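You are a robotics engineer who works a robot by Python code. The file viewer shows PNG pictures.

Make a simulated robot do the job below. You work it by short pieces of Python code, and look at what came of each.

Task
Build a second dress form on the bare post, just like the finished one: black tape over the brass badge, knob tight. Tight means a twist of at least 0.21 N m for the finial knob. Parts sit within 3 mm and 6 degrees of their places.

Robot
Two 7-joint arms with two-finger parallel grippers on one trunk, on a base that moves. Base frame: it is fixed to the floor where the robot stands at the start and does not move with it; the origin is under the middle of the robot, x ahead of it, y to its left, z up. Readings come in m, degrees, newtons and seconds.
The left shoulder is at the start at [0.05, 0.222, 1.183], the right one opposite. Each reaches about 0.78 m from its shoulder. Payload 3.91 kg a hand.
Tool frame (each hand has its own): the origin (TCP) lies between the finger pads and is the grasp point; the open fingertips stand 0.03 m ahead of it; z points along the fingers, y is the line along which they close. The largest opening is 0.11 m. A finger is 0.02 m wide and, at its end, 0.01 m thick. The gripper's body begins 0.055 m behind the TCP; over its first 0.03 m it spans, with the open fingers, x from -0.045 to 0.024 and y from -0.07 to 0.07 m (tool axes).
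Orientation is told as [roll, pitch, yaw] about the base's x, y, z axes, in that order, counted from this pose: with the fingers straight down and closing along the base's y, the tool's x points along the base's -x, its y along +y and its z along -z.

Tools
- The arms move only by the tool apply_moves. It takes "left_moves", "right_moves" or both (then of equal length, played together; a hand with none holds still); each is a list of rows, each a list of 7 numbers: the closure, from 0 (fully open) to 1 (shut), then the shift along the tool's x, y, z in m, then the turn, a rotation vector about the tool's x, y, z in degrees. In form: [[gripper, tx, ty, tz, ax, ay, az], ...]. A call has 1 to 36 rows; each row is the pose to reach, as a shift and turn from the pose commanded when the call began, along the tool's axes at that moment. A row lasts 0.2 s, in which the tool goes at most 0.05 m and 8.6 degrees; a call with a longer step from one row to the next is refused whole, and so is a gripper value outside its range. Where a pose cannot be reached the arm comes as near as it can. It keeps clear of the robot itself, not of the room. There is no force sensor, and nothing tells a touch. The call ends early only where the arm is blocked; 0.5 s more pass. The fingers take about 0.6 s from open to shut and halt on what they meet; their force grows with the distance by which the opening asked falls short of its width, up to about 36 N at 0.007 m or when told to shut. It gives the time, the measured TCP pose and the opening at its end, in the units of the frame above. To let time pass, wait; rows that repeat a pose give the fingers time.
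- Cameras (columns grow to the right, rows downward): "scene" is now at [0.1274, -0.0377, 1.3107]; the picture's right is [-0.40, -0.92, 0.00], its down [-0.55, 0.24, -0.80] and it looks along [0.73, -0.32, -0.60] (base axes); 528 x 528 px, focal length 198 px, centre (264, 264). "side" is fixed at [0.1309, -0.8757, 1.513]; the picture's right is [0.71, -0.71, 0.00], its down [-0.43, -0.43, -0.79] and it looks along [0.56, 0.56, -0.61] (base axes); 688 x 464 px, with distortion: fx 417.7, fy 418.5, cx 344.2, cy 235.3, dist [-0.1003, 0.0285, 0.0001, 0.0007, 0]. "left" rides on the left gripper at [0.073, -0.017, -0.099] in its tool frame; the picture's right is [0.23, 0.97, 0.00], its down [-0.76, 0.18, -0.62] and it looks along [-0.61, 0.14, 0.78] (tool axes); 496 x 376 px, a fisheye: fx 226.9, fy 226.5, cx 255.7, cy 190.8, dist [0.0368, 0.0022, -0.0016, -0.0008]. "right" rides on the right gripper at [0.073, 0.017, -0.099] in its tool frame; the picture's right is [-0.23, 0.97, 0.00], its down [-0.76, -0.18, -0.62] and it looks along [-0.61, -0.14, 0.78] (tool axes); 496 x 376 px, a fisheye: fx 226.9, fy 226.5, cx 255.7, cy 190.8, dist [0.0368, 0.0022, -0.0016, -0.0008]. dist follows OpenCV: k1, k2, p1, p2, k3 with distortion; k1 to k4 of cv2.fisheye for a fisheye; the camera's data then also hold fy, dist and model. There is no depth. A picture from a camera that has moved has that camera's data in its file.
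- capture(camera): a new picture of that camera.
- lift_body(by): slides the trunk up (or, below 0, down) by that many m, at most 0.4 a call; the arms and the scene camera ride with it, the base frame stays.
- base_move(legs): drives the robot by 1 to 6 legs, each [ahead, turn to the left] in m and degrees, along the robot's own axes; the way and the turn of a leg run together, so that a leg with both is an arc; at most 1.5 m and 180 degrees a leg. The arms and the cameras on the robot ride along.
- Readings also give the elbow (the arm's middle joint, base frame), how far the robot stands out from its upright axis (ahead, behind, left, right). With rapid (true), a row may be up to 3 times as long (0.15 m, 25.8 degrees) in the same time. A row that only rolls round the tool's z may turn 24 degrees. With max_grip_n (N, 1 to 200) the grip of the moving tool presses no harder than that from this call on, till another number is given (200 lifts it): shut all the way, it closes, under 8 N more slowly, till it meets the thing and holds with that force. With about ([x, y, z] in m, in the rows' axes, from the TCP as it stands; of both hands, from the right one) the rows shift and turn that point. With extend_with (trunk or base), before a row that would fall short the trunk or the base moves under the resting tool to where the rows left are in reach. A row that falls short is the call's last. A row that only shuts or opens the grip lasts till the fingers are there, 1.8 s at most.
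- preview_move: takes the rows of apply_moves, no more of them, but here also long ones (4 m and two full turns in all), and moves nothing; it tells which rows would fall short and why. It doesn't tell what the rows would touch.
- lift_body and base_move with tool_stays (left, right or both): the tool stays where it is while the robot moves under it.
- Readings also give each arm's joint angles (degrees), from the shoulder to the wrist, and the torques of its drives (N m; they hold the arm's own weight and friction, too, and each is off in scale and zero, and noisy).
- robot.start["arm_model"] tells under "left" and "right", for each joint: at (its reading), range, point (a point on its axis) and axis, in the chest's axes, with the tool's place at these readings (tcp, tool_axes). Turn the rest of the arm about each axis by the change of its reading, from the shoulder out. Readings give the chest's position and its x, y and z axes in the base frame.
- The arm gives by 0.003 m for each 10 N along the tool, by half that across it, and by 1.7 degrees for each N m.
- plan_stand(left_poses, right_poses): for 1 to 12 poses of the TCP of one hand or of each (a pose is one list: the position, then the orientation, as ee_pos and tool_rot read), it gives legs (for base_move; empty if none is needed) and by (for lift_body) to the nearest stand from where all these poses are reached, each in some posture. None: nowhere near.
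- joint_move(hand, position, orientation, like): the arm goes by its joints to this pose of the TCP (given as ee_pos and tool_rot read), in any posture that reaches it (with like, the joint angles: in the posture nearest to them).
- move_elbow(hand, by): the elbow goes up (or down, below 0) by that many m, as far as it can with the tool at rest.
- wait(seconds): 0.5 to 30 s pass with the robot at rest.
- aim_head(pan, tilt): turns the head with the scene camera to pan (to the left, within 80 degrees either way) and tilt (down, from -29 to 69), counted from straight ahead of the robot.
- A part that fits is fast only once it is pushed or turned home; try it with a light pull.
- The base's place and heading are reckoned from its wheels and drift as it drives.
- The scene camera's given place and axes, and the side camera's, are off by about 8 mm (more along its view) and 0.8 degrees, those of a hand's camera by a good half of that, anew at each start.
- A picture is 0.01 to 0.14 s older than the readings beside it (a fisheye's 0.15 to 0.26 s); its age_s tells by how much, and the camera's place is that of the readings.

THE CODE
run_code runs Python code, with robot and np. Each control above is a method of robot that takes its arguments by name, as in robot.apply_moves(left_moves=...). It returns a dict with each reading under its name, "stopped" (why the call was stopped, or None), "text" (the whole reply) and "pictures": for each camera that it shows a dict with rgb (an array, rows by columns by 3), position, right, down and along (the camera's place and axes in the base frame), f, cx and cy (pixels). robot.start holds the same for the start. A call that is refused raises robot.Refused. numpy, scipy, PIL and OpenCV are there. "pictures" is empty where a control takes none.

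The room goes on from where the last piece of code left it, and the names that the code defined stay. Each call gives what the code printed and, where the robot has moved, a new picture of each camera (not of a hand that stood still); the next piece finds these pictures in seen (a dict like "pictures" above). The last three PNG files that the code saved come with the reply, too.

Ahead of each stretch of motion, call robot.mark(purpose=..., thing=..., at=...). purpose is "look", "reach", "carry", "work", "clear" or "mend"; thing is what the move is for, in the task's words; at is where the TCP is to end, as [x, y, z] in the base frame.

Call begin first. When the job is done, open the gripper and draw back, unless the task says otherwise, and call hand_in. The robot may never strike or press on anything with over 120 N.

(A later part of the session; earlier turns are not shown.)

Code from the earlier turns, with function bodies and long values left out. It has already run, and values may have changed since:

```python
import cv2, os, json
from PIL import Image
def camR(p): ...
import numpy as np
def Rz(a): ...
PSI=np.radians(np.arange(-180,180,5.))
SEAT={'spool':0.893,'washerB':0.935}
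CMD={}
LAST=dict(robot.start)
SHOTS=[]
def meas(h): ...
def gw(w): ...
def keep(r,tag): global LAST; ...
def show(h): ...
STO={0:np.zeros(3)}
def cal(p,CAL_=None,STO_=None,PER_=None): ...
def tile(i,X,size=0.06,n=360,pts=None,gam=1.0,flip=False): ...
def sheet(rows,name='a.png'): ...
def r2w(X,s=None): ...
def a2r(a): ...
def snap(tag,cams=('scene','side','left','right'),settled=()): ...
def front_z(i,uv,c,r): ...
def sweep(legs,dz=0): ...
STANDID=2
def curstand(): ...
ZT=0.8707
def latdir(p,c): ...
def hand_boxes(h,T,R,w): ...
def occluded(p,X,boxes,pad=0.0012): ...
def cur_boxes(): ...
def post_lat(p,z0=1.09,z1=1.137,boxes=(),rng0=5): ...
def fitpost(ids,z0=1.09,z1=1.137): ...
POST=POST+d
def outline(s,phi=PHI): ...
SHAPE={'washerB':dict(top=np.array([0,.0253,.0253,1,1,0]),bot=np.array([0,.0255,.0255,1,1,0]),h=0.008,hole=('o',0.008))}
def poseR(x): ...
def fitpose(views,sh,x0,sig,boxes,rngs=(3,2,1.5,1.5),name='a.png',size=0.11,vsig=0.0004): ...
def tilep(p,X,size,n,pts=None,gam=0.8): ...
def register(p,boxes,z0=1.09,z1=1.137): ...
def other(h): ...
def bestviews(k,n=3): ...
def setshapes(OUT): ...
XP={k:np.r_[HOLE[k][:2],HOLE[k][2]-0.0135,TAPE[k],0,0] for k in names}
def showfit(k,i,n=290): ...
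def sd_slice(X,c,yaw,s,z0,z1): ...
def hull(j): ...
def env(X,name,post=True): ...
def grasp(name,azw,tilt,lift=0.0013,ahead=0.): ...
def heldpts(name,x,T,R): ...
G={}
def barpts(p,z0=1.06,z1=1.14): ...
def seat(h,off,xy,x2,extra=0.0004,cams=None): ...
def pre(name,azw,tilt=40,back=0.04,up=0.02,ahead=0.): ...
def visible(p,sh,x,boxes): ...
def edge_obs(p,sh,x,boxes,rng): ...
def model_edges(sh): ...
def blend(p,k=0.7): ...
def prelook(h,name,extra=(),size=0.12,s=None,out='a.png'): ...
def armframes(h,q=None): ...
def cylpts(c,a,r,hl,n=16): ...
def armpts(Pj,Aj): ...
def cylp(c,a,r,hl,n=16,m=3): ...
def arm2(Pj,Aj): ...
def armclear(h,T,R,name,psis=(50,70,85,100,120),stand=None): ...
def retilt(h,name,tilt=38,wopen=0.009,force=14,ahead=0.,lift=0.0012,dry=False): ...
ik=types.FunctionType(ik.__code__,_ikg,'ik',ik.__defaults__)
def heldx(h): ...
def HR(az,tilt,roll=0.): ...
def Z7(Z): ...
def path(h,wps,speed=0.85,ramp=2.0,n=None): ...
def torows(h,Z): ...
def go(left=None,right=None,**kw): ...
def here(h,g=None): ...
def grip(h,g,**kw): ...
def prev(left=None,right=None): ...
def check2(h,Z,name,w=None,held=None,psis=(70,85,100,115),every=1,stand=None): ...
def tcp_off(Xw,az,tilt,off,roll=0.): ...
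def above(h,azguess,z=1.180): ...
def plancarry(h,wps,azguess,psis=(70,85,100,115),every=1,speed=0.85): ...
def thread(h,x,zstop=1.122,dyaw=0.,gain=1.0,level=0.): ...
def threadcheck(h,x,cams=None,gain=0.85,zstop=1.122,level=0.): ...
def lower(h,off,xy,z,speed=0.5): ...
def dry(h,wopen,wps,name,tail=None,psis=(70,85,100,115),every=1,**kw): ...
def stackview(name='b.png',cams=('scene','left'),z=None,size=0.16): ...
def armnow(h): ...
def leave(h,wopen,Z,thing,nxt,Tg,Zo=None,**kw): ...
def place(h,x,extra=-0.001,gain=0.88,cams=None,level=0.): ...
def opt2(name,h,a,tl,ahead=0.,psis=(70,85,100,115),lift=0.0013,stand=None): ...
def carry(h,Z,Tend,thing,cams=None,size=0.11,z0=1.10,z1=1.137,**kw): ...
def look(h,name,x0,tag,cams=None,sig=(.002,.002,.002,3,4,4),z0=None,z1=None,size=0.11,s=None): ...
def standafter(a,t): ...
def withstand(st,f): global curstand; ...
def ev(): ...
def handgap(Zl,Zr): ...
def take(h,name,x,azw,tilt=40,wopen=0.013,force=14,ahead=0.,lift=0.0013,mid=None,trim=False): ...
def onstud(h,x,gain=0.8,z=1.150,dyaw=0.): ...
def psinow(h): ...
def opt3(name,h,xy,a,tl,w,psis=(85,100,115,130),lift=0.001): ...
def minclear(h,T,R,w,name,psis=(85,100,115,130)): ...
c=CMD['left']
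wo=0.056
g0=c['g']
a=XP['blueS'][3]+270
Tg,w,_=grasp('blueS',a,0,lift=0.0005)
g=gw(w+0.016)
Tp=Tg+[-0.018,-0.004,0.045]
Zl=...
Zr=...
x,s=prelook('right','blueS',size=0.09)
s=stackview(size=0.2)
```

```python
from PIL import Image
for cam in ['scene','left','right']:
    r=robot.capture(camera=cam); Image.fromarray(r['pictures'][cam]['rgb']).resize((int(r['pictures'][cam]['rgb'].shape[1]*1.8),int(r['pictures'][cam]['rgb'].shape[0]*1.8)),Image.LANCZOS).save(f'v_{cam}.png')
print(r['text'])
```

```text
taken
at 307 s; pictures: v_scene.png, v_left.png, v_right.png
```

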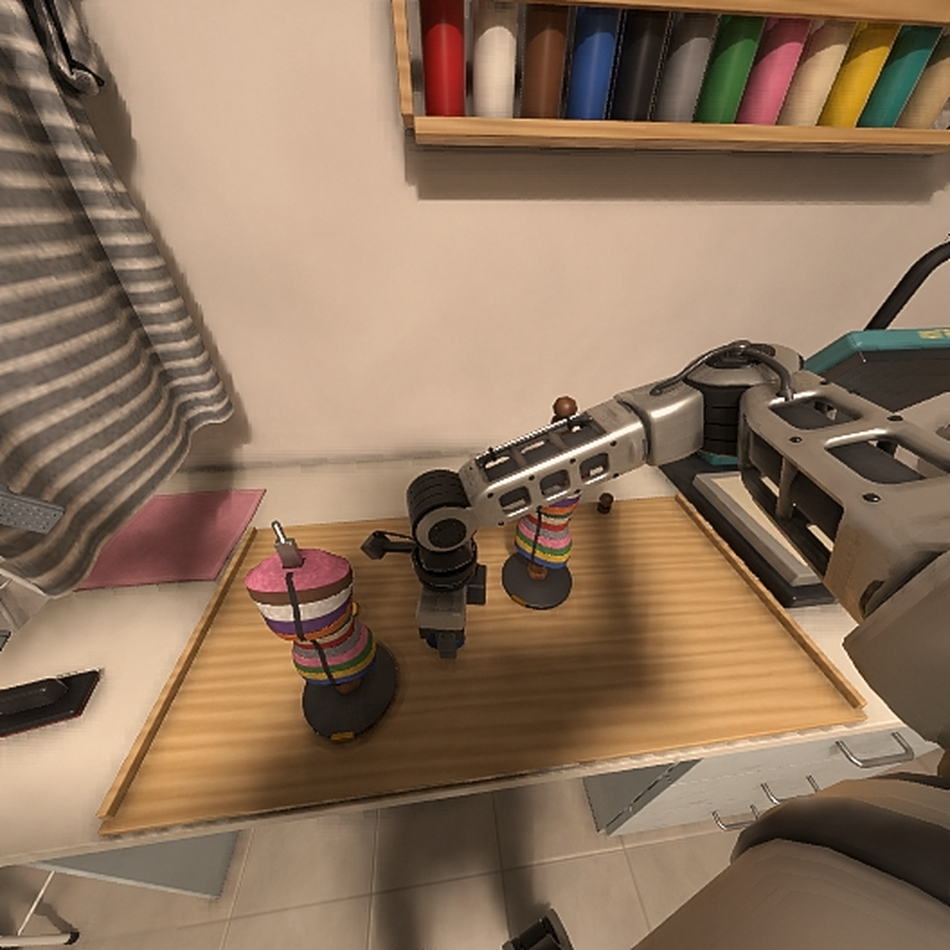

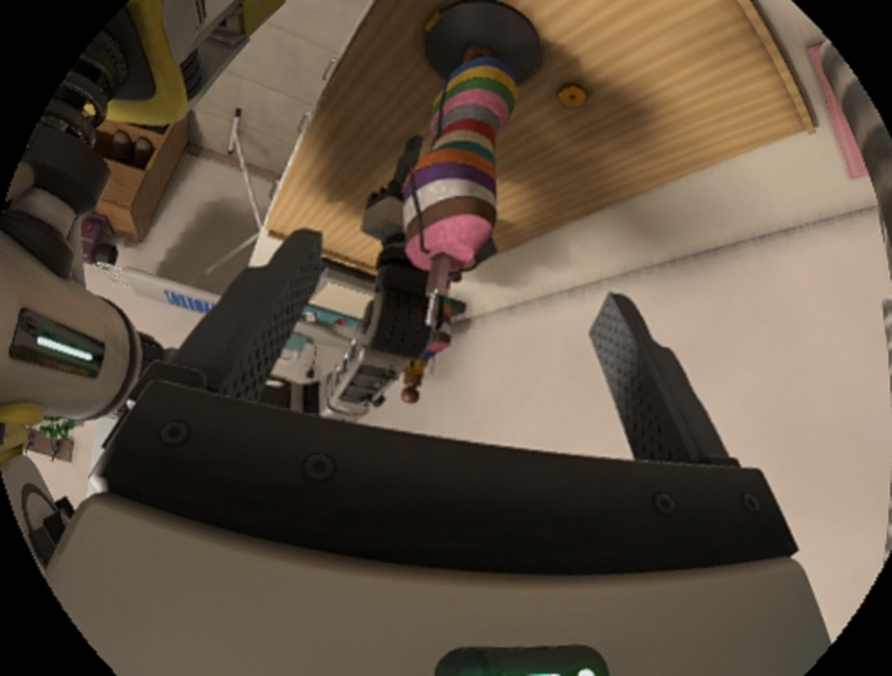

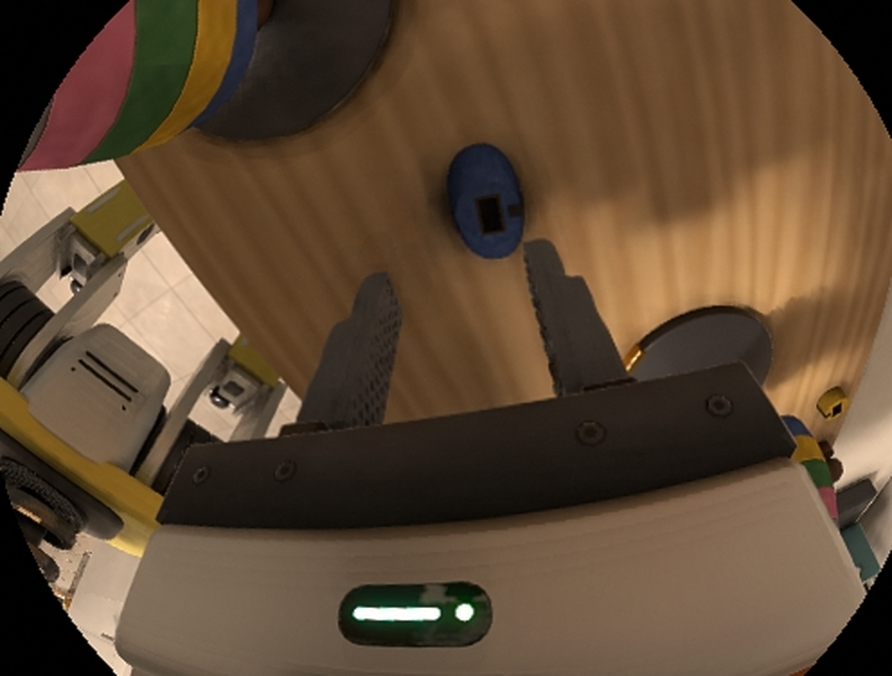

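```python
T,w,_=grasp('blueS',x[3]+270,0,0.0005); az=CMD['right']['az']; print(T,w,az,psinow('right'))
print(armclear('right',T,HR(az,0,0),'blueS',psis=(85,100,110,120,130,140)))
Q,el,mg=ik('right',*meas('right'),curstand())
for ps in (85,100,110,120,130,140):
    i=np.argmin(abs(np.degrees(PSI)-ps)); print(ps,el[i].round(3),mg[0,i],Q[0,i].round())
print(LAST['right_elbow'])
print(robot.start['arm_model']['right'])
```

```text
[ 0.6007 -0.1783  0.9012] 0.032154623178526846 245.2017763200271 100.0
  psi85 mg2 fore/ref 8 q=[69, 34, -93, 105, 69, -81, -169]
  psi100 mg6 fore/ref 11 q=[83, 32, -110, 105, 77, -70, -166]
  psi110 mg7 fore/ref 21 q=[91, 28, -120, 105, 83, -62, -164]
  psi120 mg8 fore/ref 19 q=[98, 24, -129, 105, 88, -54, -163]
  psi130 mg8 fore/ref 24 q=[104, 18, -138, 105, 94, -45, -164]
  psi140 mg1 fore/ref 41 q=[109, 12, -145, 105, 101, -37, -165]
85 [ 0.514 -0.459  1.164] 6.669140979008603 [  74.   36.  -91.  113.   74.  -86. -165.]
100 [ 0.529 -0.45   1.222] 9.438053966542356 [  88.   34. -108.  113.   81.  -73. -163.]
110 [ 0.535 -0.437  1.26 ] 10.413728563125204 [  97.   31. -119.  113.   86.  -65. -162.]
120 [ 0.538 -0.417  1.295] 10.597828590701909 [ 105.   26. -128.  113.   92.  -56. -161.]
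130 [ 0.538 -0.392  1.327] 9.767643620989872 [ 112.   21. -136.  113.   97.  -48. -162.]
140 [ 0.535 -0.362  1.355] 3.1458073287340085 [ 117.   15. -144.  113.  104.  -40. -165.]
[0.531, -0.4493, 1.2247]
{'at': [-3.62, 121.72, 25.81, 112.4, -52.63, 95.1, -147.5], 'range': [[-66.0, 170.0], [-23.0, 147.0], [-147.0, 147.0], [2.0, 144.0], [-164.0, 164.0], [-115.0, 115.0], [-172.0, 172.0]], 'point': [[0.05, -0.1578, 0.0], [0.05, -0.2222, 0.0], [0.053, -0.2982, 0.0468], [0.0783, -0.4708, 0.1624], [0.1633, -0.4354, 0.1827], [0.3278, -0.3305, 0.2002], [0.3278, -0.3305, 0.1452]], 'axis': [[0.0, -1.0, 0.0], [-0.998, 0.0, 0.0631], [0.0332, -0.8506, 0.5247], [-0.3863, 0.4733, 0.7917], [0.8396, 0.5358, 0.0893], [-0.538, 0.843, 0.0002], [0.0002, 0.0004, -1.0]], 'slides': [False, False, False, False, False, False, False], 'tcp': [0.3278, -0.3304, 0.0102], 'tool_axes': [[-1.0, -0.0007, -0.0002], [-0.0007, 1.0, 0.0004], [0.0002, 0.0004, -1.0]]}
at 307 s; pictures: none, as the robot has not moved
```

```python
robot.mark(purpose='reach',thing='small blue slice',at=list(T))
r=robot.move_elbow(hand='right',by=0.07); keep(r,''); print(r['stopped']); show('right'); print(psinow('right')); armnow('right')
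x,s=prelook('right','blueS')
print(x)
```

```text
None
right at [ 0.5814 -0.1805  0.9455] az,tilt [-114.8    0.1] err mm [-1.3  1.8 -0.7] rot [ 0.04  0.31 -0.  ] w 0.0478 q [104.5, 26.8, -127.6, 113.4, 90.8, -56.7, -161.2] elbow [0.5366, -0.4189, 1.2946] chest [0.2089, -0.0895, 1.2377]
119.99999999999999
{'wrist': {'post': 99, 'ref': 110}, 'fore': {'post': 133, 'ref': 32}, 'elbow': {'post': 341, 'ref': 100}, 'upper': {'post': 328, 'ref': 124}}
right #222 TCP by camera data - cmd mm [-1.3  2.7 -0.4] [0.07 0.3  0.01]
fit-x0: mm [-1.6  0.1  0. ] deg [0. 0. 0.] sd [0.7 0.7 0.3] [0.5 0.2 0.2] [(222, 81, 0.17)]
[  0.5978  -0.1792   0.8708 -24.7978   0.0032   0.0077]
at 308 s; pictures: scene, side, a.png
```

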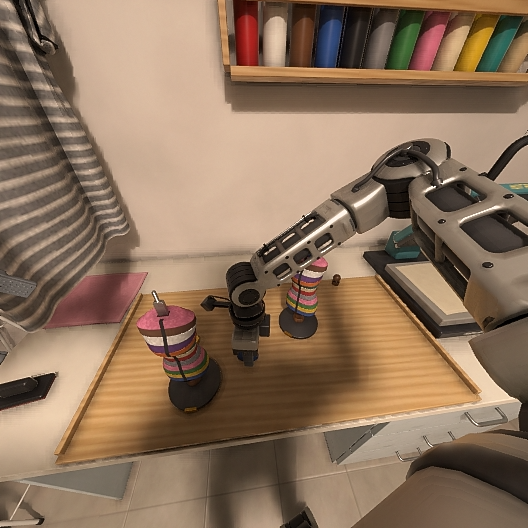

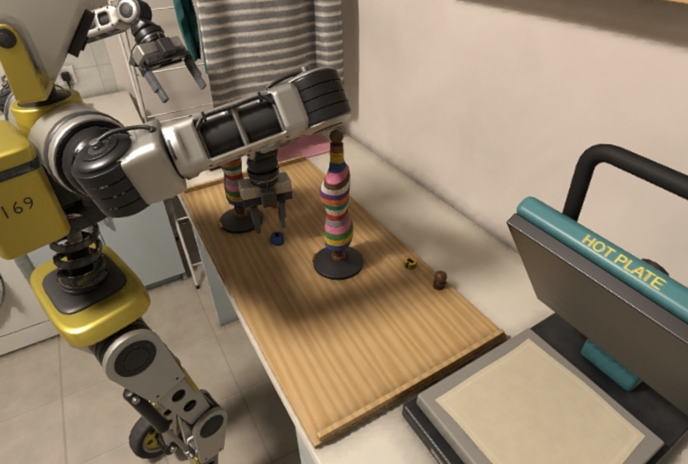

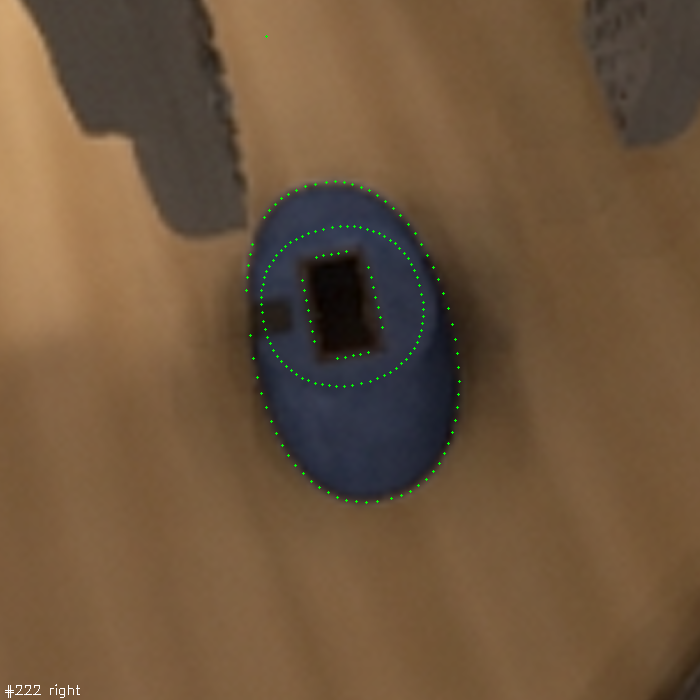

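```python
take('right','blueS',x,x[3]+270,tilt=0,wopen=0.013,force=14,lift=0.0005,mid=np.array([0,0,0.016]))
print(psinow('right')); armnow('right')
s=snap('blueS held',('right',)); sheet([[tile(s['right']['id'],np.r_[x[:2],ZT+0.01],0.09,700)]],'a.png')
```

```text
right at [ 0.5982 -0.1759  0.9024] az,tilt [-114.5    0.2] err mm [-1.6  2.3  1.2] rot [-0.1   0.27  0.25] w 0.0461 q [97.2, 24.2, -127.6, 105.6, 87.3, -54.9, -163.3] elbow [0.5456, -0.4054, 1.257] chest [0.2083, -0.0887, 1.2361]
right at [ 0.5985 -0.1761  0.9023] az,tilt [-114.6   -0. ] err mm [-1.3  2.1  1.1] rot [0.   0.   0.15] w 0.0307 q [97.2, 24.3, -127.7, 105.8, 86.9, -54.8, -163.1] elbow [0.5511, -0.4072, 1.2591] chest [0.2083, -0.0884, 1.236]
expected width 0.0322
119.99999999999999
{'wrist': {'post': 90, 'ref': 101}, 'fore': {'post': 120, 'ref': 20}, 'elbow': {'post': 314, 'ref': 75}, 'upper': {'post': 308, 'ref': 110}}
right #223 TCP by camera data - cmd mm [-0.8  2.1  0.4] [0.09 0.07 0.22]
at 311 s; pictures: scene, right, side, a.png
```

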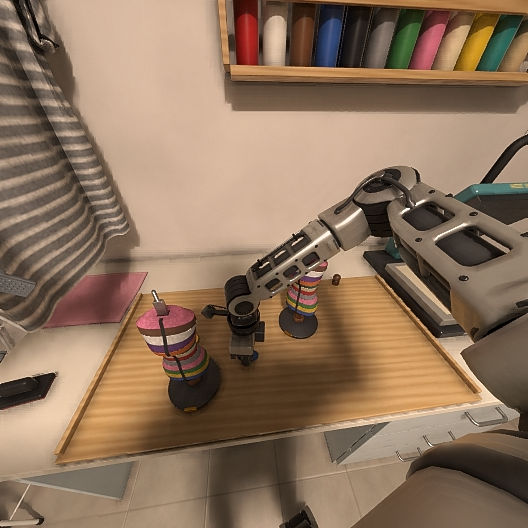

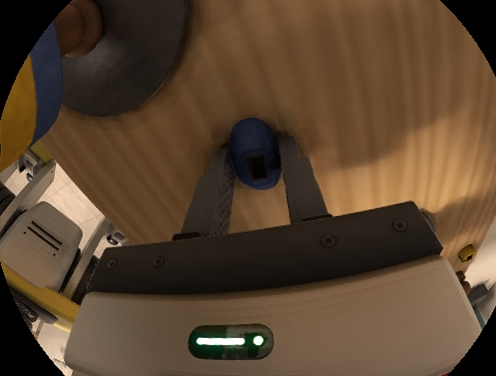

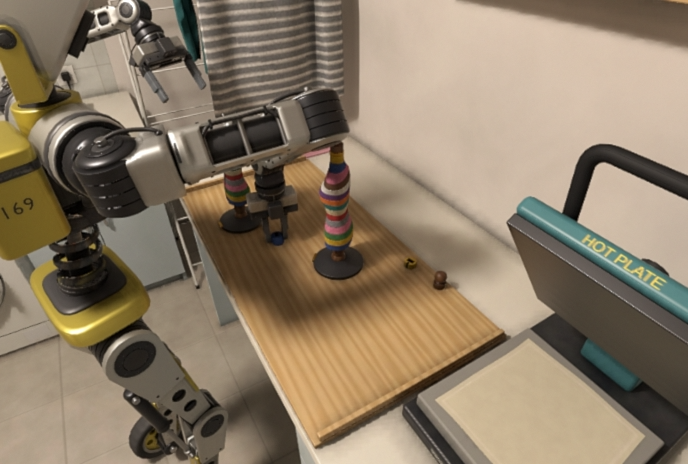

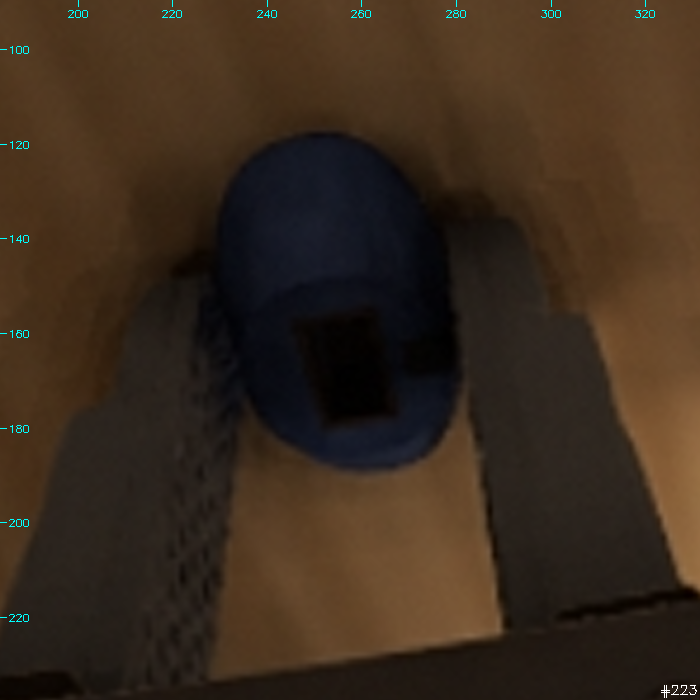

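```python
for i in (220,221,222,223):
    p=SHOTS[i]
    if 'Tc' in p: print(i,p['cam'],p['tag'],((p['Tc']-p['cmd']['T'])*1000).round(1),((p['T']-p['cmd']['T'])*1000).round(1))
c=CMD['right']; T_=c['T']
wps=[(T_+[-0.004,0,0.03],245,0,1),((0.578,-0.180,1.04),238,0,1),((0.575,-0.175,1.16),190,0,1),((0.578,-0.12,1.225),125,0,1)]
Z,Tend=plancarry('right',wps,75,psis=(85,100,115,125))
```

```text
221 left stack [0.5 1.  1.4] [-1.8 -0.2  2.1]
222 right blueS pre [-1.3  2.7 -0.4] [-1.3  1.8 -0.7]
223 right blueS held [-0.8  2.1  0.4] [-1.3  2.1  1.1]
 0 [ 0.599 -0.178  0.908]  245  0 stack 40 pbase 54 tab 7 held:pbase 50 | q4 106 q6 -57 q7 -163 mg [3 7 9 9] arm [10 16 22 22]
 1 [ 0.596 -0.178  0.929]  245  0 stack 41 pbase 56 tab 28 held:pbase 52 | q4 108 q6 -59 q7 -163 mg [4 7 9 9] arm [15 23 24 29]
 2 [ 0.59  -0.179  0.963]  244  0 stack 46 post 70 tab 62 held:stack 63 | q4 112 q6 -61 q7 -162 mg [ 7  9 10  9] arm [24 31 32 46]
 3 [ 0.583 -0.179  1.004]  241  0 stack 45 post 69 tab 103 held:stack 63 | q4 116 q6 -65 q7 -159 mg [12 13 12 10] arm [39 37 54 71]
 4 [ 0.578 -0.18   1.046]  237  0 stack 48 post 73 tab 145 held:stack 71 | q4 117 q6 -68 q7 -156 mg [18 17 15 12] arm [40 55 81 98]
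 5 [ 0.577 -0.18   1.078]  229  0 stack 46 post 78 tab 177 held:stack 72 | q4 117 q6 -71 q7 -151 mg [18 24 21 17] arm [ 48  76 104 119]
 6 [ 0.576 -0.179  1.1  ]  222  0 stack 51 post 72 tab 199 held:stack 68 | q4 117 q6 -73 q7 -145 mg [16 27 27 23] arm [ 57  91 119 134]
 7 [ 0.576 -0.178  1.116]  215  0 stack 58 post 70 tab 215 held:stack 68 | q4 116 q6 -75 q7 -138 mg [15 27 28 24] arm [ 67 103 132 146]
 8 [ 0.575 -0.178  1.131]  208  0 stack 56 post 69 tab 229 held:stack 68 | q4 115 q6 -76 q7 -132 mg [14 26 28 25] arm [ 75 113 142 156]
 9 [ 0.575 -0.177  1.143]  201  0 stack 57 post 71 tab 242 held:stack 69 | q4 114 q6 -78 q7 -125 mg [13 25 29 26] arm [ 82 121 151 165]
10 [ 0.575 -0.176  1.154]  193  0 stack 59 post 76 tab 253 held:stack 69 | q4 113 q6 -79 q7 -119 mg [12 24 30 26] arm [ 89 129 160 174]
11 [ 0.575 -0.174  1.165]  186  0 stack 60 post 83 tab 264 held:stack 70 | q4 112 q6 -80 q7 -112 mg [11 23 31 27] arm [ 95 136 168 182]
12 [ 0.575 -0.171  1.175]  179  0 stack 62 post 89 tab 274 held:stack 71 | q4 111 q6 -82 q7 -105 mg [10 22 32 28] arm [100 143 176 190]
13 [ 0.575 -0.167  1.186]  172  0 stack 63 post 88 tab 284 held:stack 71 | q4 110 q6 -83 q7 -98 mg [ 9 21 32 29] arm [105 150 183 199]
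14 [ 0.576 -0.162  1.195]  165  0 stack 65 post 83 tab 294 held:stack 72 | q4 108 q6 -84 q7 -90 mg [ 8 20 30 30] arm [107 155 191 207]
15 [ 0.576 -0.155  1.204]  157  0 stack 67 post 78 tab 303 held:stack 73 | q4 107 q6 -85 q7 -83 mg [ 7 19 29 32] arm [108 160 197 215]
16 [ 0.576 -0.148  1.212]  150  0 stack 71 post 73 tab 310 held:stack 74 | q4 105 q6 -86 q7 -76 mg [ 7 18 28 32] arm [108 162 202 221]
17 [ 0.577 -0.14   1.218]  143  0 post 68 stack 74 tab 317 held:post 75 | q4 103 q6 -87 q7 -68 mg [ 6 17 27 32] arm [108 163 206 226]
18 [ 0.577 -0.132  1.222]  136  0 post 63 stack 77 tab 321 held:post 67 | q4 102 q6 -88 q7 -60 mg [ 6 17 27 32] arm [106 162 209 230]
19 [ 0.578 -0.124  1.225]  129  0 post 59 stack 78 tab 323 held:post 60 | q4 101 q6 -88 q7 -53 mg [ 5 16 26 32] arm [104 162 209 231]
20 [ 0.578 -0.117  1.225]  121  0 post 54 stack 78 tab 324 held:post 52 | q4 99 q6 -88 q7 -45 mg [ 5 16 26 32] arm [101 160 206 229]
21 [ 0.579 -0.108  1.225]  114  0 post 50 stack 77 tab 324 held:post 44 | q4 98 q6 -89 q7 -37 mg [ 5 16 26 32] arm [ 97 157 204 226]
22 [ 0.58  -0.098  1.224]  107  0 post 45 stack 76 tab 323 held:post 36 | q4 97 q6 -89 q7 -29 mg [ 5 16 26 32] arm [ 93 155 202 224]
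23 [ 0.581 -0.088  1.223]  100  0 post 38 stack 75 tab 322 held:post 29 | q4 95 q6 -89 q7 -22 mg [ 5 16 26 32] arm [ 89 151 200 221]
24 [ 0.582 -0.077  1.221]   93  0 post 32 stack 73 tab 320 held:post 25 | q4 93 q6 -89 q7 -14 mg [ 6 16 26 32] arm [ 86 147 198 217]
25 [ 0.583 -0.065  1.218]   85  0 post 27 stack 70 tab 317 held:post 22 | q4 92 q6 -89 q7 -6 mg [ 6 16 26 32] arm [ 82 143 196 213]
26 [ 0.585 -0.055  1.214]   79  0 post 22 stack 66 tab 313 held:post 21 | q4 90 q6 -88 q7 0 mg [ 6 16 26 32] arm [ 79 139 193 209]
27 [ 0.585 -0.049  1.211]   76  0 post 20 stack 63 tab 310 held:post 19 | q4 89 q6 -88 q7 3 mg [ 6 17 26 31] arm [ 78 136 191 207]
28 [ 0.586 -0.047  1.21 ]   75  0 post 19 stack 62 tab 309 held:post 19 | q4 89 q6 -88 q7 4 mg [ 7 17 26 31] arm [ 78 135 191 205]
 0 [ 0.586 -0.047  1.16 ]   75  0 post 11 stack 12 tab 259 | q4 94 q6 -82 q7 7 mg [11 22 32 31] arm [ 51 111 156 156]
 1 [ 0.586 -0.047  1.156]   75  0 stack 8 post 11 tab 255 | q4 94 q6 -82 q7 7 mg [11 22 32 31] arm [ 49 109 151 151]
 2 [ 0.586 -0.047  1.152]   75  0 stack 4 post 11 tab 251 | q4 94 q6 -81 q7 7 mg [12 23 32 30] arm [ 47 106 147 147]
 3 [ 0.586 -0.047  1.148]   75  0 stack 0 post 11 tab 247 | q4 94 q6 -81 q7 7 mg [12 23 32 30] arm [ 45 104 143 143]
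33 rows: every row is in reach
at 311 s; pictures: scene, side
```

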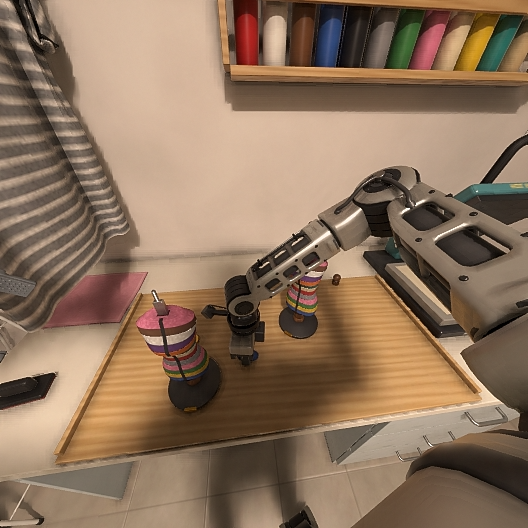

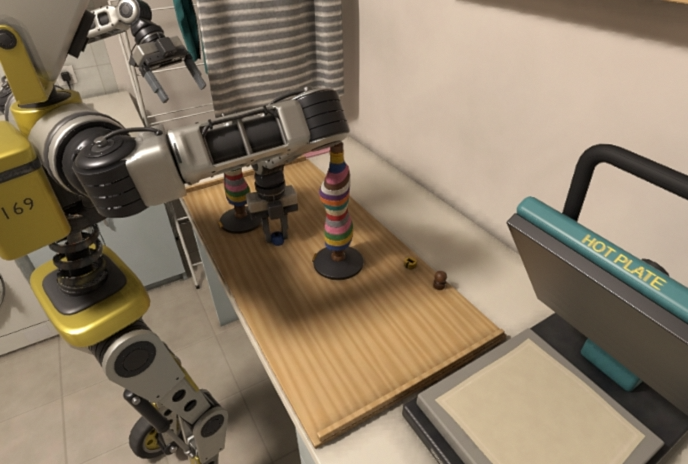

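```python
d=np.array([-0.0011,0.0018,0.0]); c=CMD['right']; c['T']=c['T']+d
o=G['right']['off']-c['R'].T@d; o[1]=G['right']['off'][1]; G['right']['off']=o
T_=c['T'].copy(); w0=LAST['right_gripper_width']
robot.mark(purpose='carry',thing='small blue slice',at=list(Tend))
go(right=path('right',[(T_+[-0.001,0,0.016],c['az'],0,1)],speed=0.3,ramp=1.0))
w1=LAST['right_gripper_width']; print(w0,w1)
if abs(w1-w0)<0.0008:
    wps=[((0.578,-0.180,1.04),238,0,1),((0.575,-0.175,1.16),190,0,1),((0.578,-0.12,1.225),125,0,1)]
    Ta,az=above('right',75); Z=path('right',wps+[(Ta,az,0,1,0)],ramp=3)
    x=carry('right',Z,Tend,'small blue slice',size=0.08,z0=1.12,z1=1.14); print(x,((x[:2]-POST)*1000).round(1))
```

```text
right at [ 0.5964 -0.1769  0.917 ] az,tilt [-114.6   -0. ] err mm [-1.3 -0.5 -0.2] rot [0.   0.   0.15] w 0.0307 q [99.0, 25.4, -126.8, 107.7, 88.0, -56.2, -163.1] elbow [0.5462, -0.4117, 1.2645] chest [0.2086, -0.0886, 1.236]
0.0307 0.0307
right at [ 0.5847 -0.0486  1.2091] az,tilt [74.8 -0.1] err mm [-0.5 -0.9 -1.3] rot [-0.1   0.03 -0.26] w 0.0307 q [138.3, 5.1, -116.0, 90.2, 139.8, -76.4, -5.7] elbow [0.4702, -0.3091, 1.4527] chest [0.2083, -0.0875, 1.2343]
right #224 TCP by camera data - cmd mm [-0.5 -2.7 -2.7] [-0.   -0.02 -0.07]
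left #226 TCP by camera data - cmd mm [0.6 1.  1.3] [-0.27  0.06  0.1 ]
  #224 right not registered (np.float64(nan), array([-0.8922,  0.4515,  0.    ]), np.float64(nan))
  #225 scene post off by -0.4 mm (dir 106), width +0.8
  #226 left post off by -1.0 mm (dir 13), width +1.8
fit-x0: mm [ 0.2 -1.7 -0.1] deg [-2.5  1.1  2.4] sd [0.5 0.3 0.4] [0.7 0.5 0.9] [(224, 78, 0.34), (225, 57, 0.41), (226, 50, 0.17)]
[  0.5836  -0.0491   1.1799 162.4911   1.1273   2.3513] [ 0.7 -2.2]
at 318 s; pictures: scene, right, side, a.png
```

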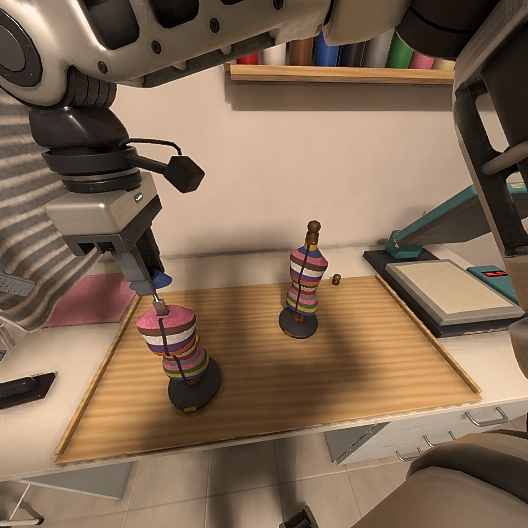

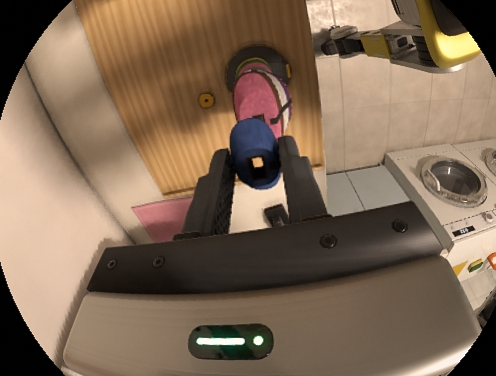

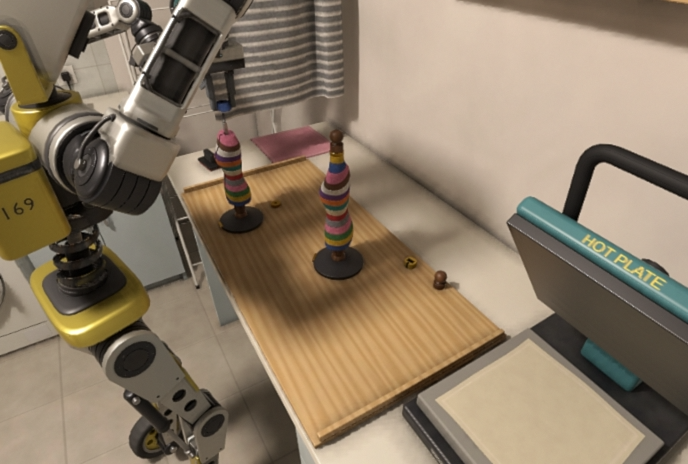

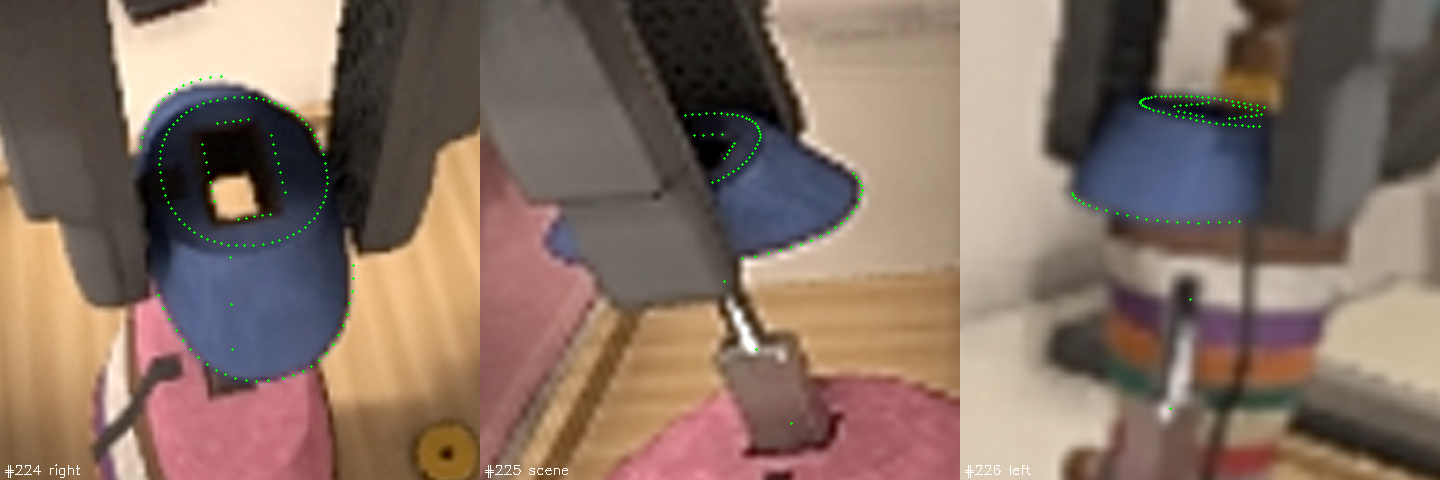

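```python
s={'right':SHOTS[224],'scene':SHOTS[225],'left':SHOTS[226]}
bx=cur_boxes()
hx=heldx('right'); print(hx)
v=cal(SHOTS[224]); 
xa=fitpose([v],SHAPE['blueS'],np.r_[hx[:3]+[-0.0005,-0.0027,-0.0027],hx[3:]],(.002,.002,.002,3,4,4),bx,rngs=(4,3,2,1.5,1.5),size=0.07,name='b.png'); print(xa)
x1=look('right','blueS',np.r_[POST+[0.001,-0.002],1.179,165,0,0],'above',s=s,z0=1.122,z1=1.14,size=0.07); print(x1,((x1[:2]-POST)*1000).round(1))
```

```text
[   0.5829   -0.0469    1.18   -195.        0.        0.    ]
fit-x0: mm [-0.3 -0.3  1.5] deg [ 2.2 -3.1 -5.6] sd [0.8 0.7 0.8] [1.7 0.8 2.1] [(224, 58, 0.33)]
[   0.5821   -0.0499    1.1788 -192.8479   -3.1051   -5.6437]
  #224 right not registered (np.float64(nan), array([-0.8922,  0.4515,  0.    ]), np.float64(nan))
  #225 scene post off by -0.4 mm (dir 106), width +0.8
  #226 left post off by -1.1 mm (dir 13), width +2.0
fit-x0: mm [-0.2 -0.3  0.8] deg [-2.6  1.1  2.3] sd [0.5 0.3 0.4] [0.7 0.5 0.9] [(224, 78, 0.35), (225, 57, 0.42), (226, 50, 0.18)]
[  0.5837  -0.0492   1.1798 162.3704   1.1115   2.2858] [ 0.8 -2.3]
at 318 s; pictures: b.png, a.png
```

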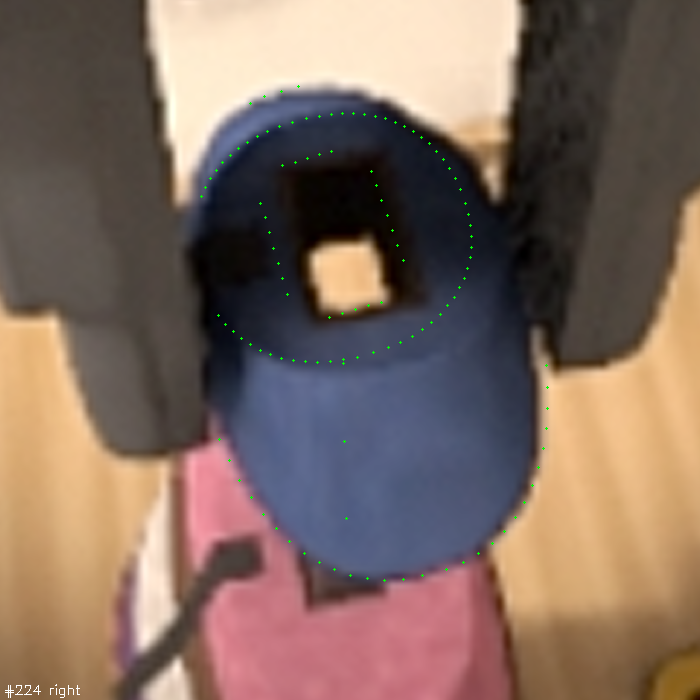

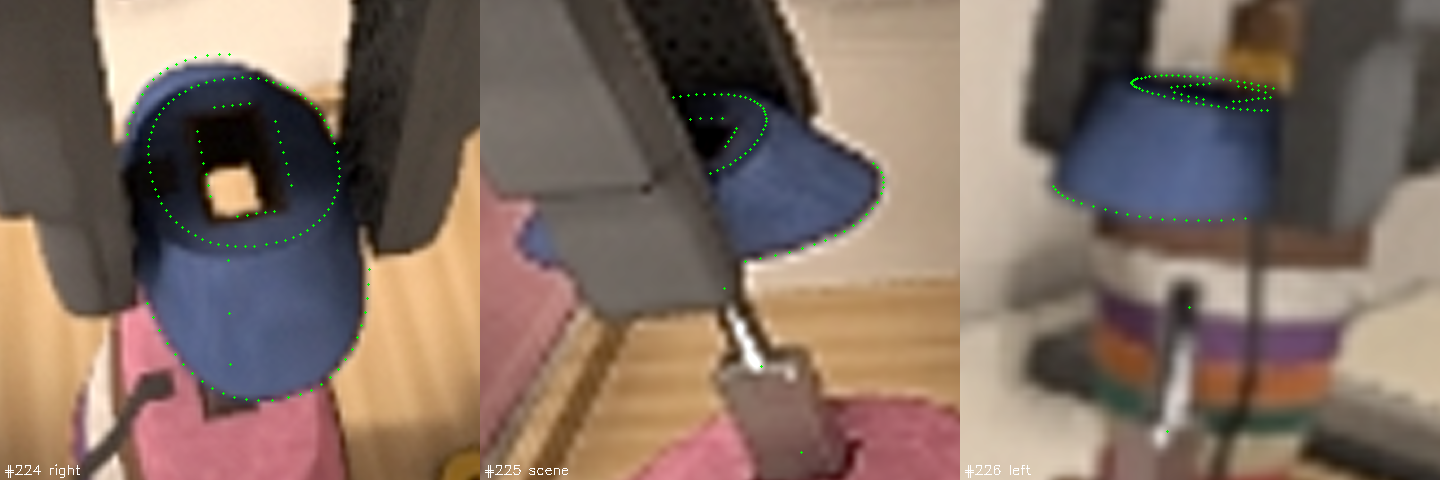

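```python
def crop(i,x0,y0,x1,y1,sc=7,gam=1.0):
    im=SHOTS[i]['rgb']; im=(255*(im/255.)**gam).astype(np.uint8)
    M=np.array([[sc,0,(0.5-x0)*sc-0.5],[0,sc,(0.5-y0)*sc-0.5]]); t=cv2.warpAffine(im,M,((x1-x0)*sc,(y1-y0)*sc),flags=cv2.INTER_CUBIC)
    st=5 if sc>=9 else 10
    for xx in range((x0//st+1)*st,x1,st):
        u=int((xx-x0+0.5)*sc); cv2.line(t,(u,0),(u,6),(0,255,255),1); cv2.putText(t,str(xx),(u-11,17),0,0.35,(0,255,255),1)
    for yy in range((y0//st+1)*st,y1,st):
        v_=int((yy-y0+0.5)*sc); cv2.line(t,(0,v_),(6,v_),(0,255,255),1); cv2.putText(t,str(yy),(8,v_+4),0,0.35,(0,255,255),1)
    return t
sheet([[crop(223,215,105,295,200,7,0.55),crop(224,215,105,295,200,7,0.7)]],'b.png')
v3=cal(SHOTS[223]); B=Rz(STO[STANDID][2])[0]
p3=SHOTS[223]; bx3=hand_boxes('right',r2w(p3['Tc']),B@p3['Rc'],0.0307)
x3=fitpose([v3],SHAPE['blueS'],XP['blueS'],(.002,.002,.0005,3,.3,.3),bx3,rngs=(3,2,1.5,1.5),size=0.07,name='a.png'); print(x3)
```

```text
fit-x0: mm [-1.2  0.7  0. ] deg [ 1. -0.  0.] sd [0.7 0.7 0.4] [1.  0.3 0.3] [(223, 39, 0.16)]
[  0.5972  -0.1785   0.8708 -23.8205  -0.0312   0.0215]
at 318 s; pictures: b.png, a.png
```

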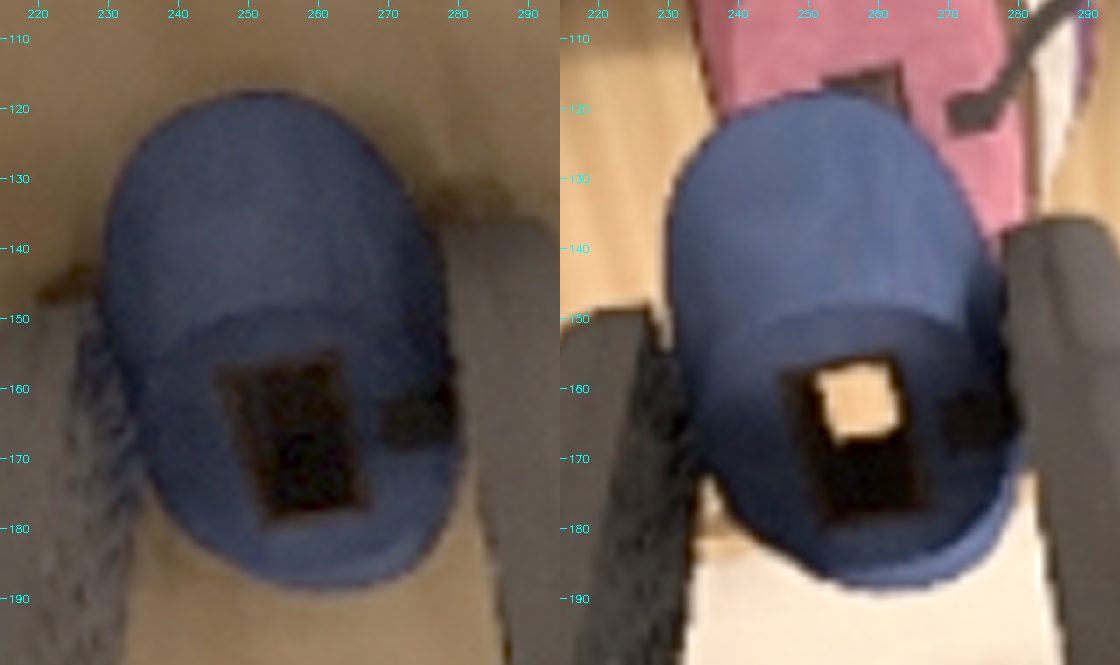

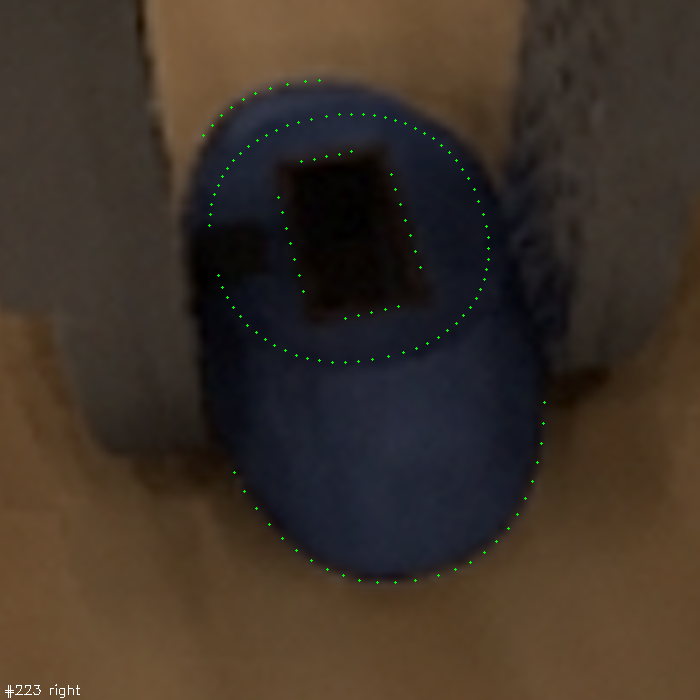

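```python
v4=cal(SHOTS[224])
Xc=camR(v3)@(x3[:3]-v3['position']); Xw=v4['position']+camR(v4).T@Xc
Rp=camR(v4).T@camR(v3)@poseR(x3); print(Xw,((Xw[:2]-POST)*1000).round(1),np.degrees(np.arctan2(Rp[1,0],Rp[0,0])),Rp[:,2])
x1=look('right','blueS',np.r_[POST+[0.001,-0.002],1.1785,165.5,0,0],'above',s=s,sig=(.002,.002,.001,1,.3,.3),z0=1.122,z1=1.14,size=0.07); print(x1,((x1[:2]-POST)*1000).round(1))
```

```text
[ 0.5823 -0.0493  1.177 ] [-0.7 -2.4] 165.70450971448716 [ 0.001  -0.0019  1.    ]
  #224 right not registered (np.float64(nan), array([-0.8922,  0.4515,  0.    ]), np.float64(nan))
  #225 scene post off by -0.4 mm (dir 106), width +0.8
  #226 left post off by -1.1 mm (dir 13), width +2.0
fit-x0: mm [-1.4 -0.6  1.3] deg [-0.4  0.3 -0.1] sd [0.5 0.3 0.4] [0.7 0.2 0.3] [(224, 59, 0.38), (225, 54, 0.51), (226, 52, 0.22)]
[  0.5825  -0.0495   1.1798 165.0733   0.2633  -0.0779] [-0.4 -2.6]
at 318 s; pictures: a.png
```

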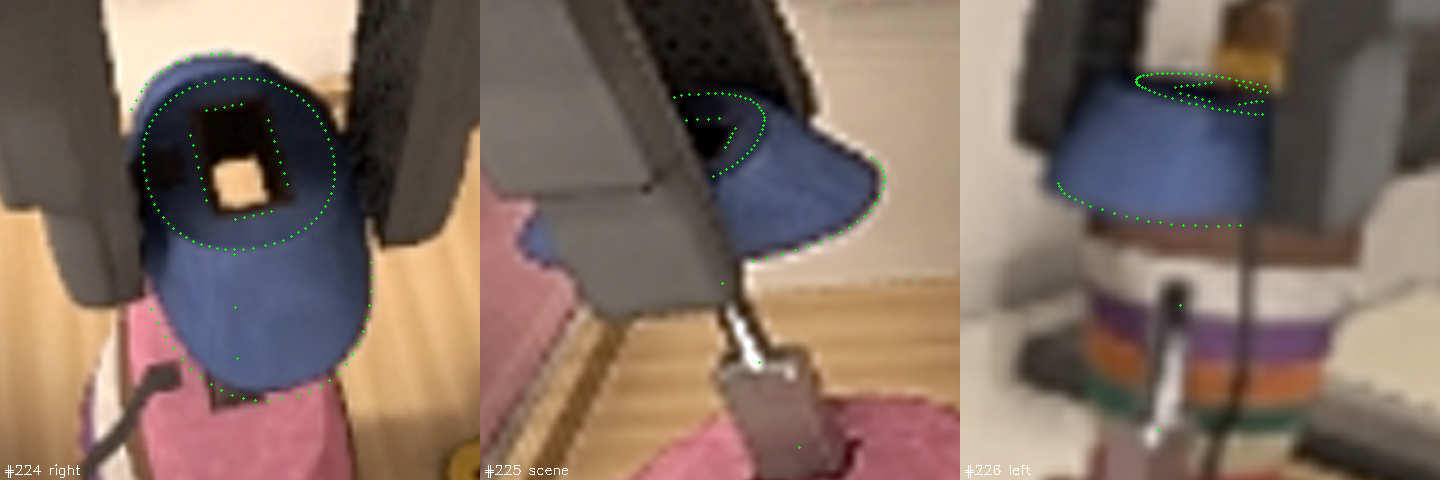

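```python
xx=np.r_[POST+[0.0000,-0.0023],1.179,165.3,0,0]
off,xy=onstud('right',xx,gain=1.0,z=1.149)
s=snap('blueS stud',('right','scene','left'),settled=('left',))
i=s['right']['id']
sheet([[crop(i,225,125,290,200,8,0.7),tilep(cal(s['scene']),np.r_[POST,1.15],0.06,450),tilep(cal(s['left']),np.r_[POST,1.15],0.06,450)]],'a.png') if False else None
sheet([[crop(i,225,125,290,200,9,0.7)]],'a.png')
sheet([[tilep(cal(s['scene']),np.r_[POST,1.15],0.07,600),tilep(cal(s['left']),np.r_[POST,1.15],0.07,600)]],'b.png')
```

```text
right at [ 0.585  -0.0459  1.1797] az,tilt [75.2  0. ] err mm [-0.2 -0.5 -0.7] rot [0.03 0.1  0.14] w 0.0307 q [135.7, 4.4, -117.0, 92.4, 137.4, -72.6, -4.0] elbow [0.4809, -0.3035, 1.4407] chest [0.2079, -0.0874, 1.2344]
right #227 TCP by camera data - cmd mm [ 1.5 -1.7 -1. ] [-0.01  0.    0.1 ]
left #229 TCP by camera data - cmd mm [0.2 1.2 1.5] [-0.29  0.04  0.11]
at 319 s; pictures: scene, right, side, a.png, b.png
```

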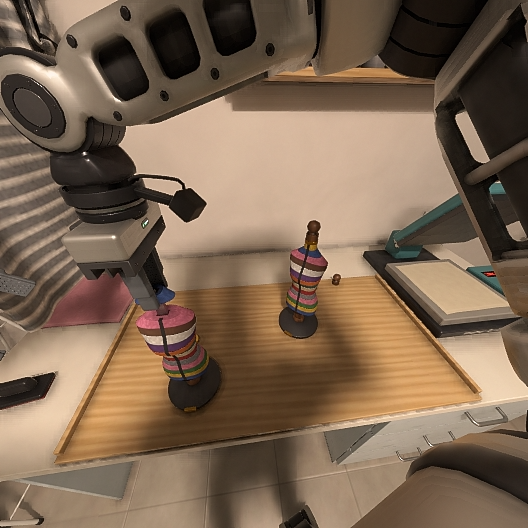

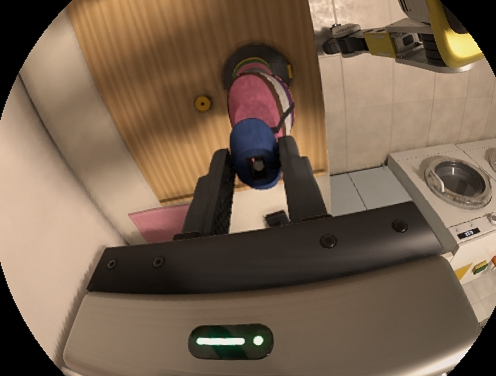

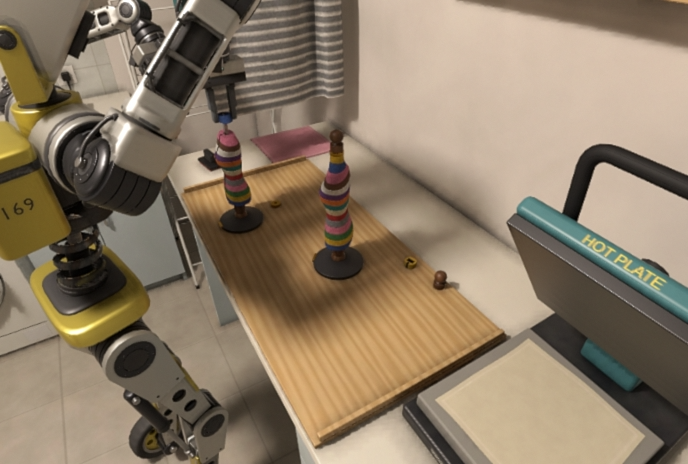

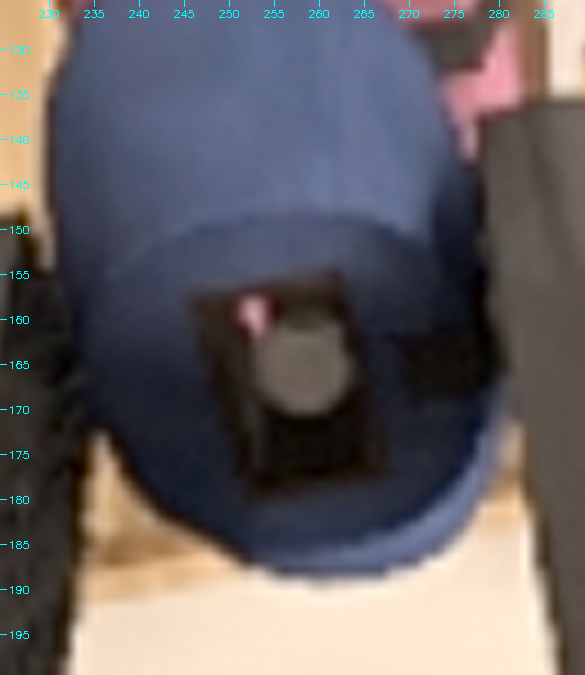

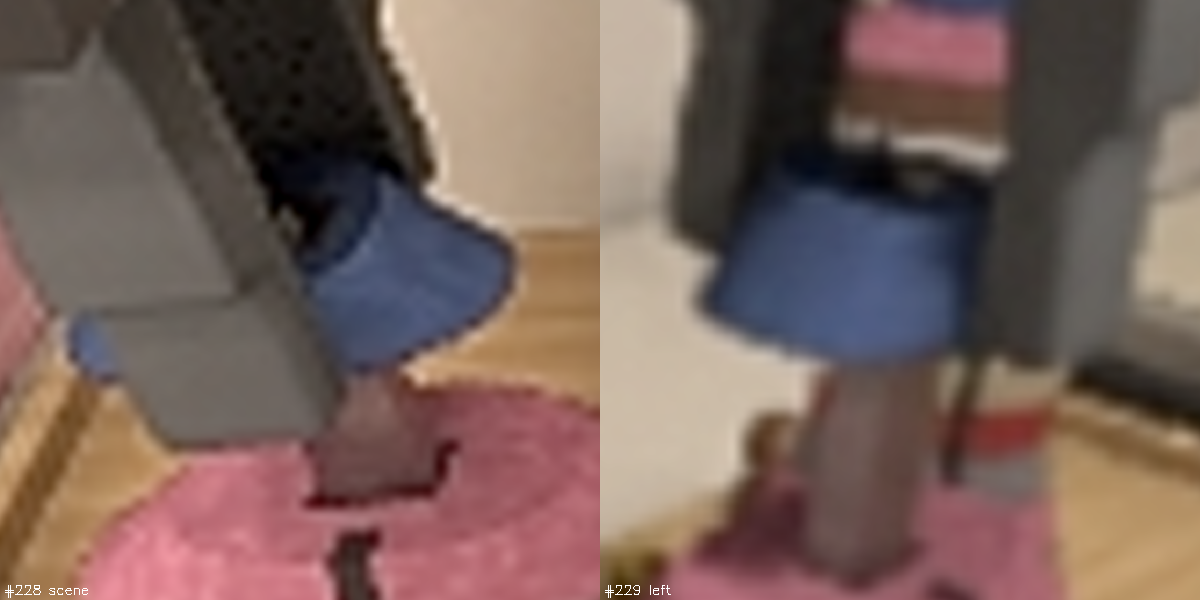

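```python
c=CMD['right']; xy2=xy+np.array([-0.00095,-0.00015])
Z=path('right',[(tcp_off([*xy2,1.1455],c['az'],0,off),c['az'],0,1),(tcp_off([*xy2,1.134],c['az'],0,off),c['az'],0,1),(tcp_off([*xy2,SEAT['blueS']+0.0003],c['az'],0,off),c['az'],0,1)],speed=0.14,ramp=1.5)
print(len(Z)); go(right=Z)
s=snap('blueS seat',('right','scene','left'),settled=('left',))
i=s['right']['id']
sheet([[crop(i,215,105,295,200,7,0.7)]],'a.png')
sheet([[tilep(cal(s['scene']),np.r_[POST,1.125],0.08,600),tilep(cal(s['left']),np.r_[POST,1.125],0.08,600)]],'b.png')
```

```text
7
right at [ 0.5839 -0.0481  1.1477] az,tilt [75.2 -0.1] err mm [-0.4 -2.6 -0.3] rot [-0.1   0.03  0.14] w 0.0307 q [133.7, 3.6, -119.3, 95.3, 135.3, -67.9, -2.5] elbow [0.4879, -0.3013, 1.4318] chest [0.2079, -0.0879, 1.2341]
right #230 TCP by camera data - cmd mm [ 0.3 -1.8 -0.3] [-0.02 -0.05 -0.03]
left #232 TCP by camera data - cmd mm [0.3 0.6 1.6] [-0.26  0.04  0.1 ]
at 321 s; pictures: scene, right, side, a.png, b.png
```

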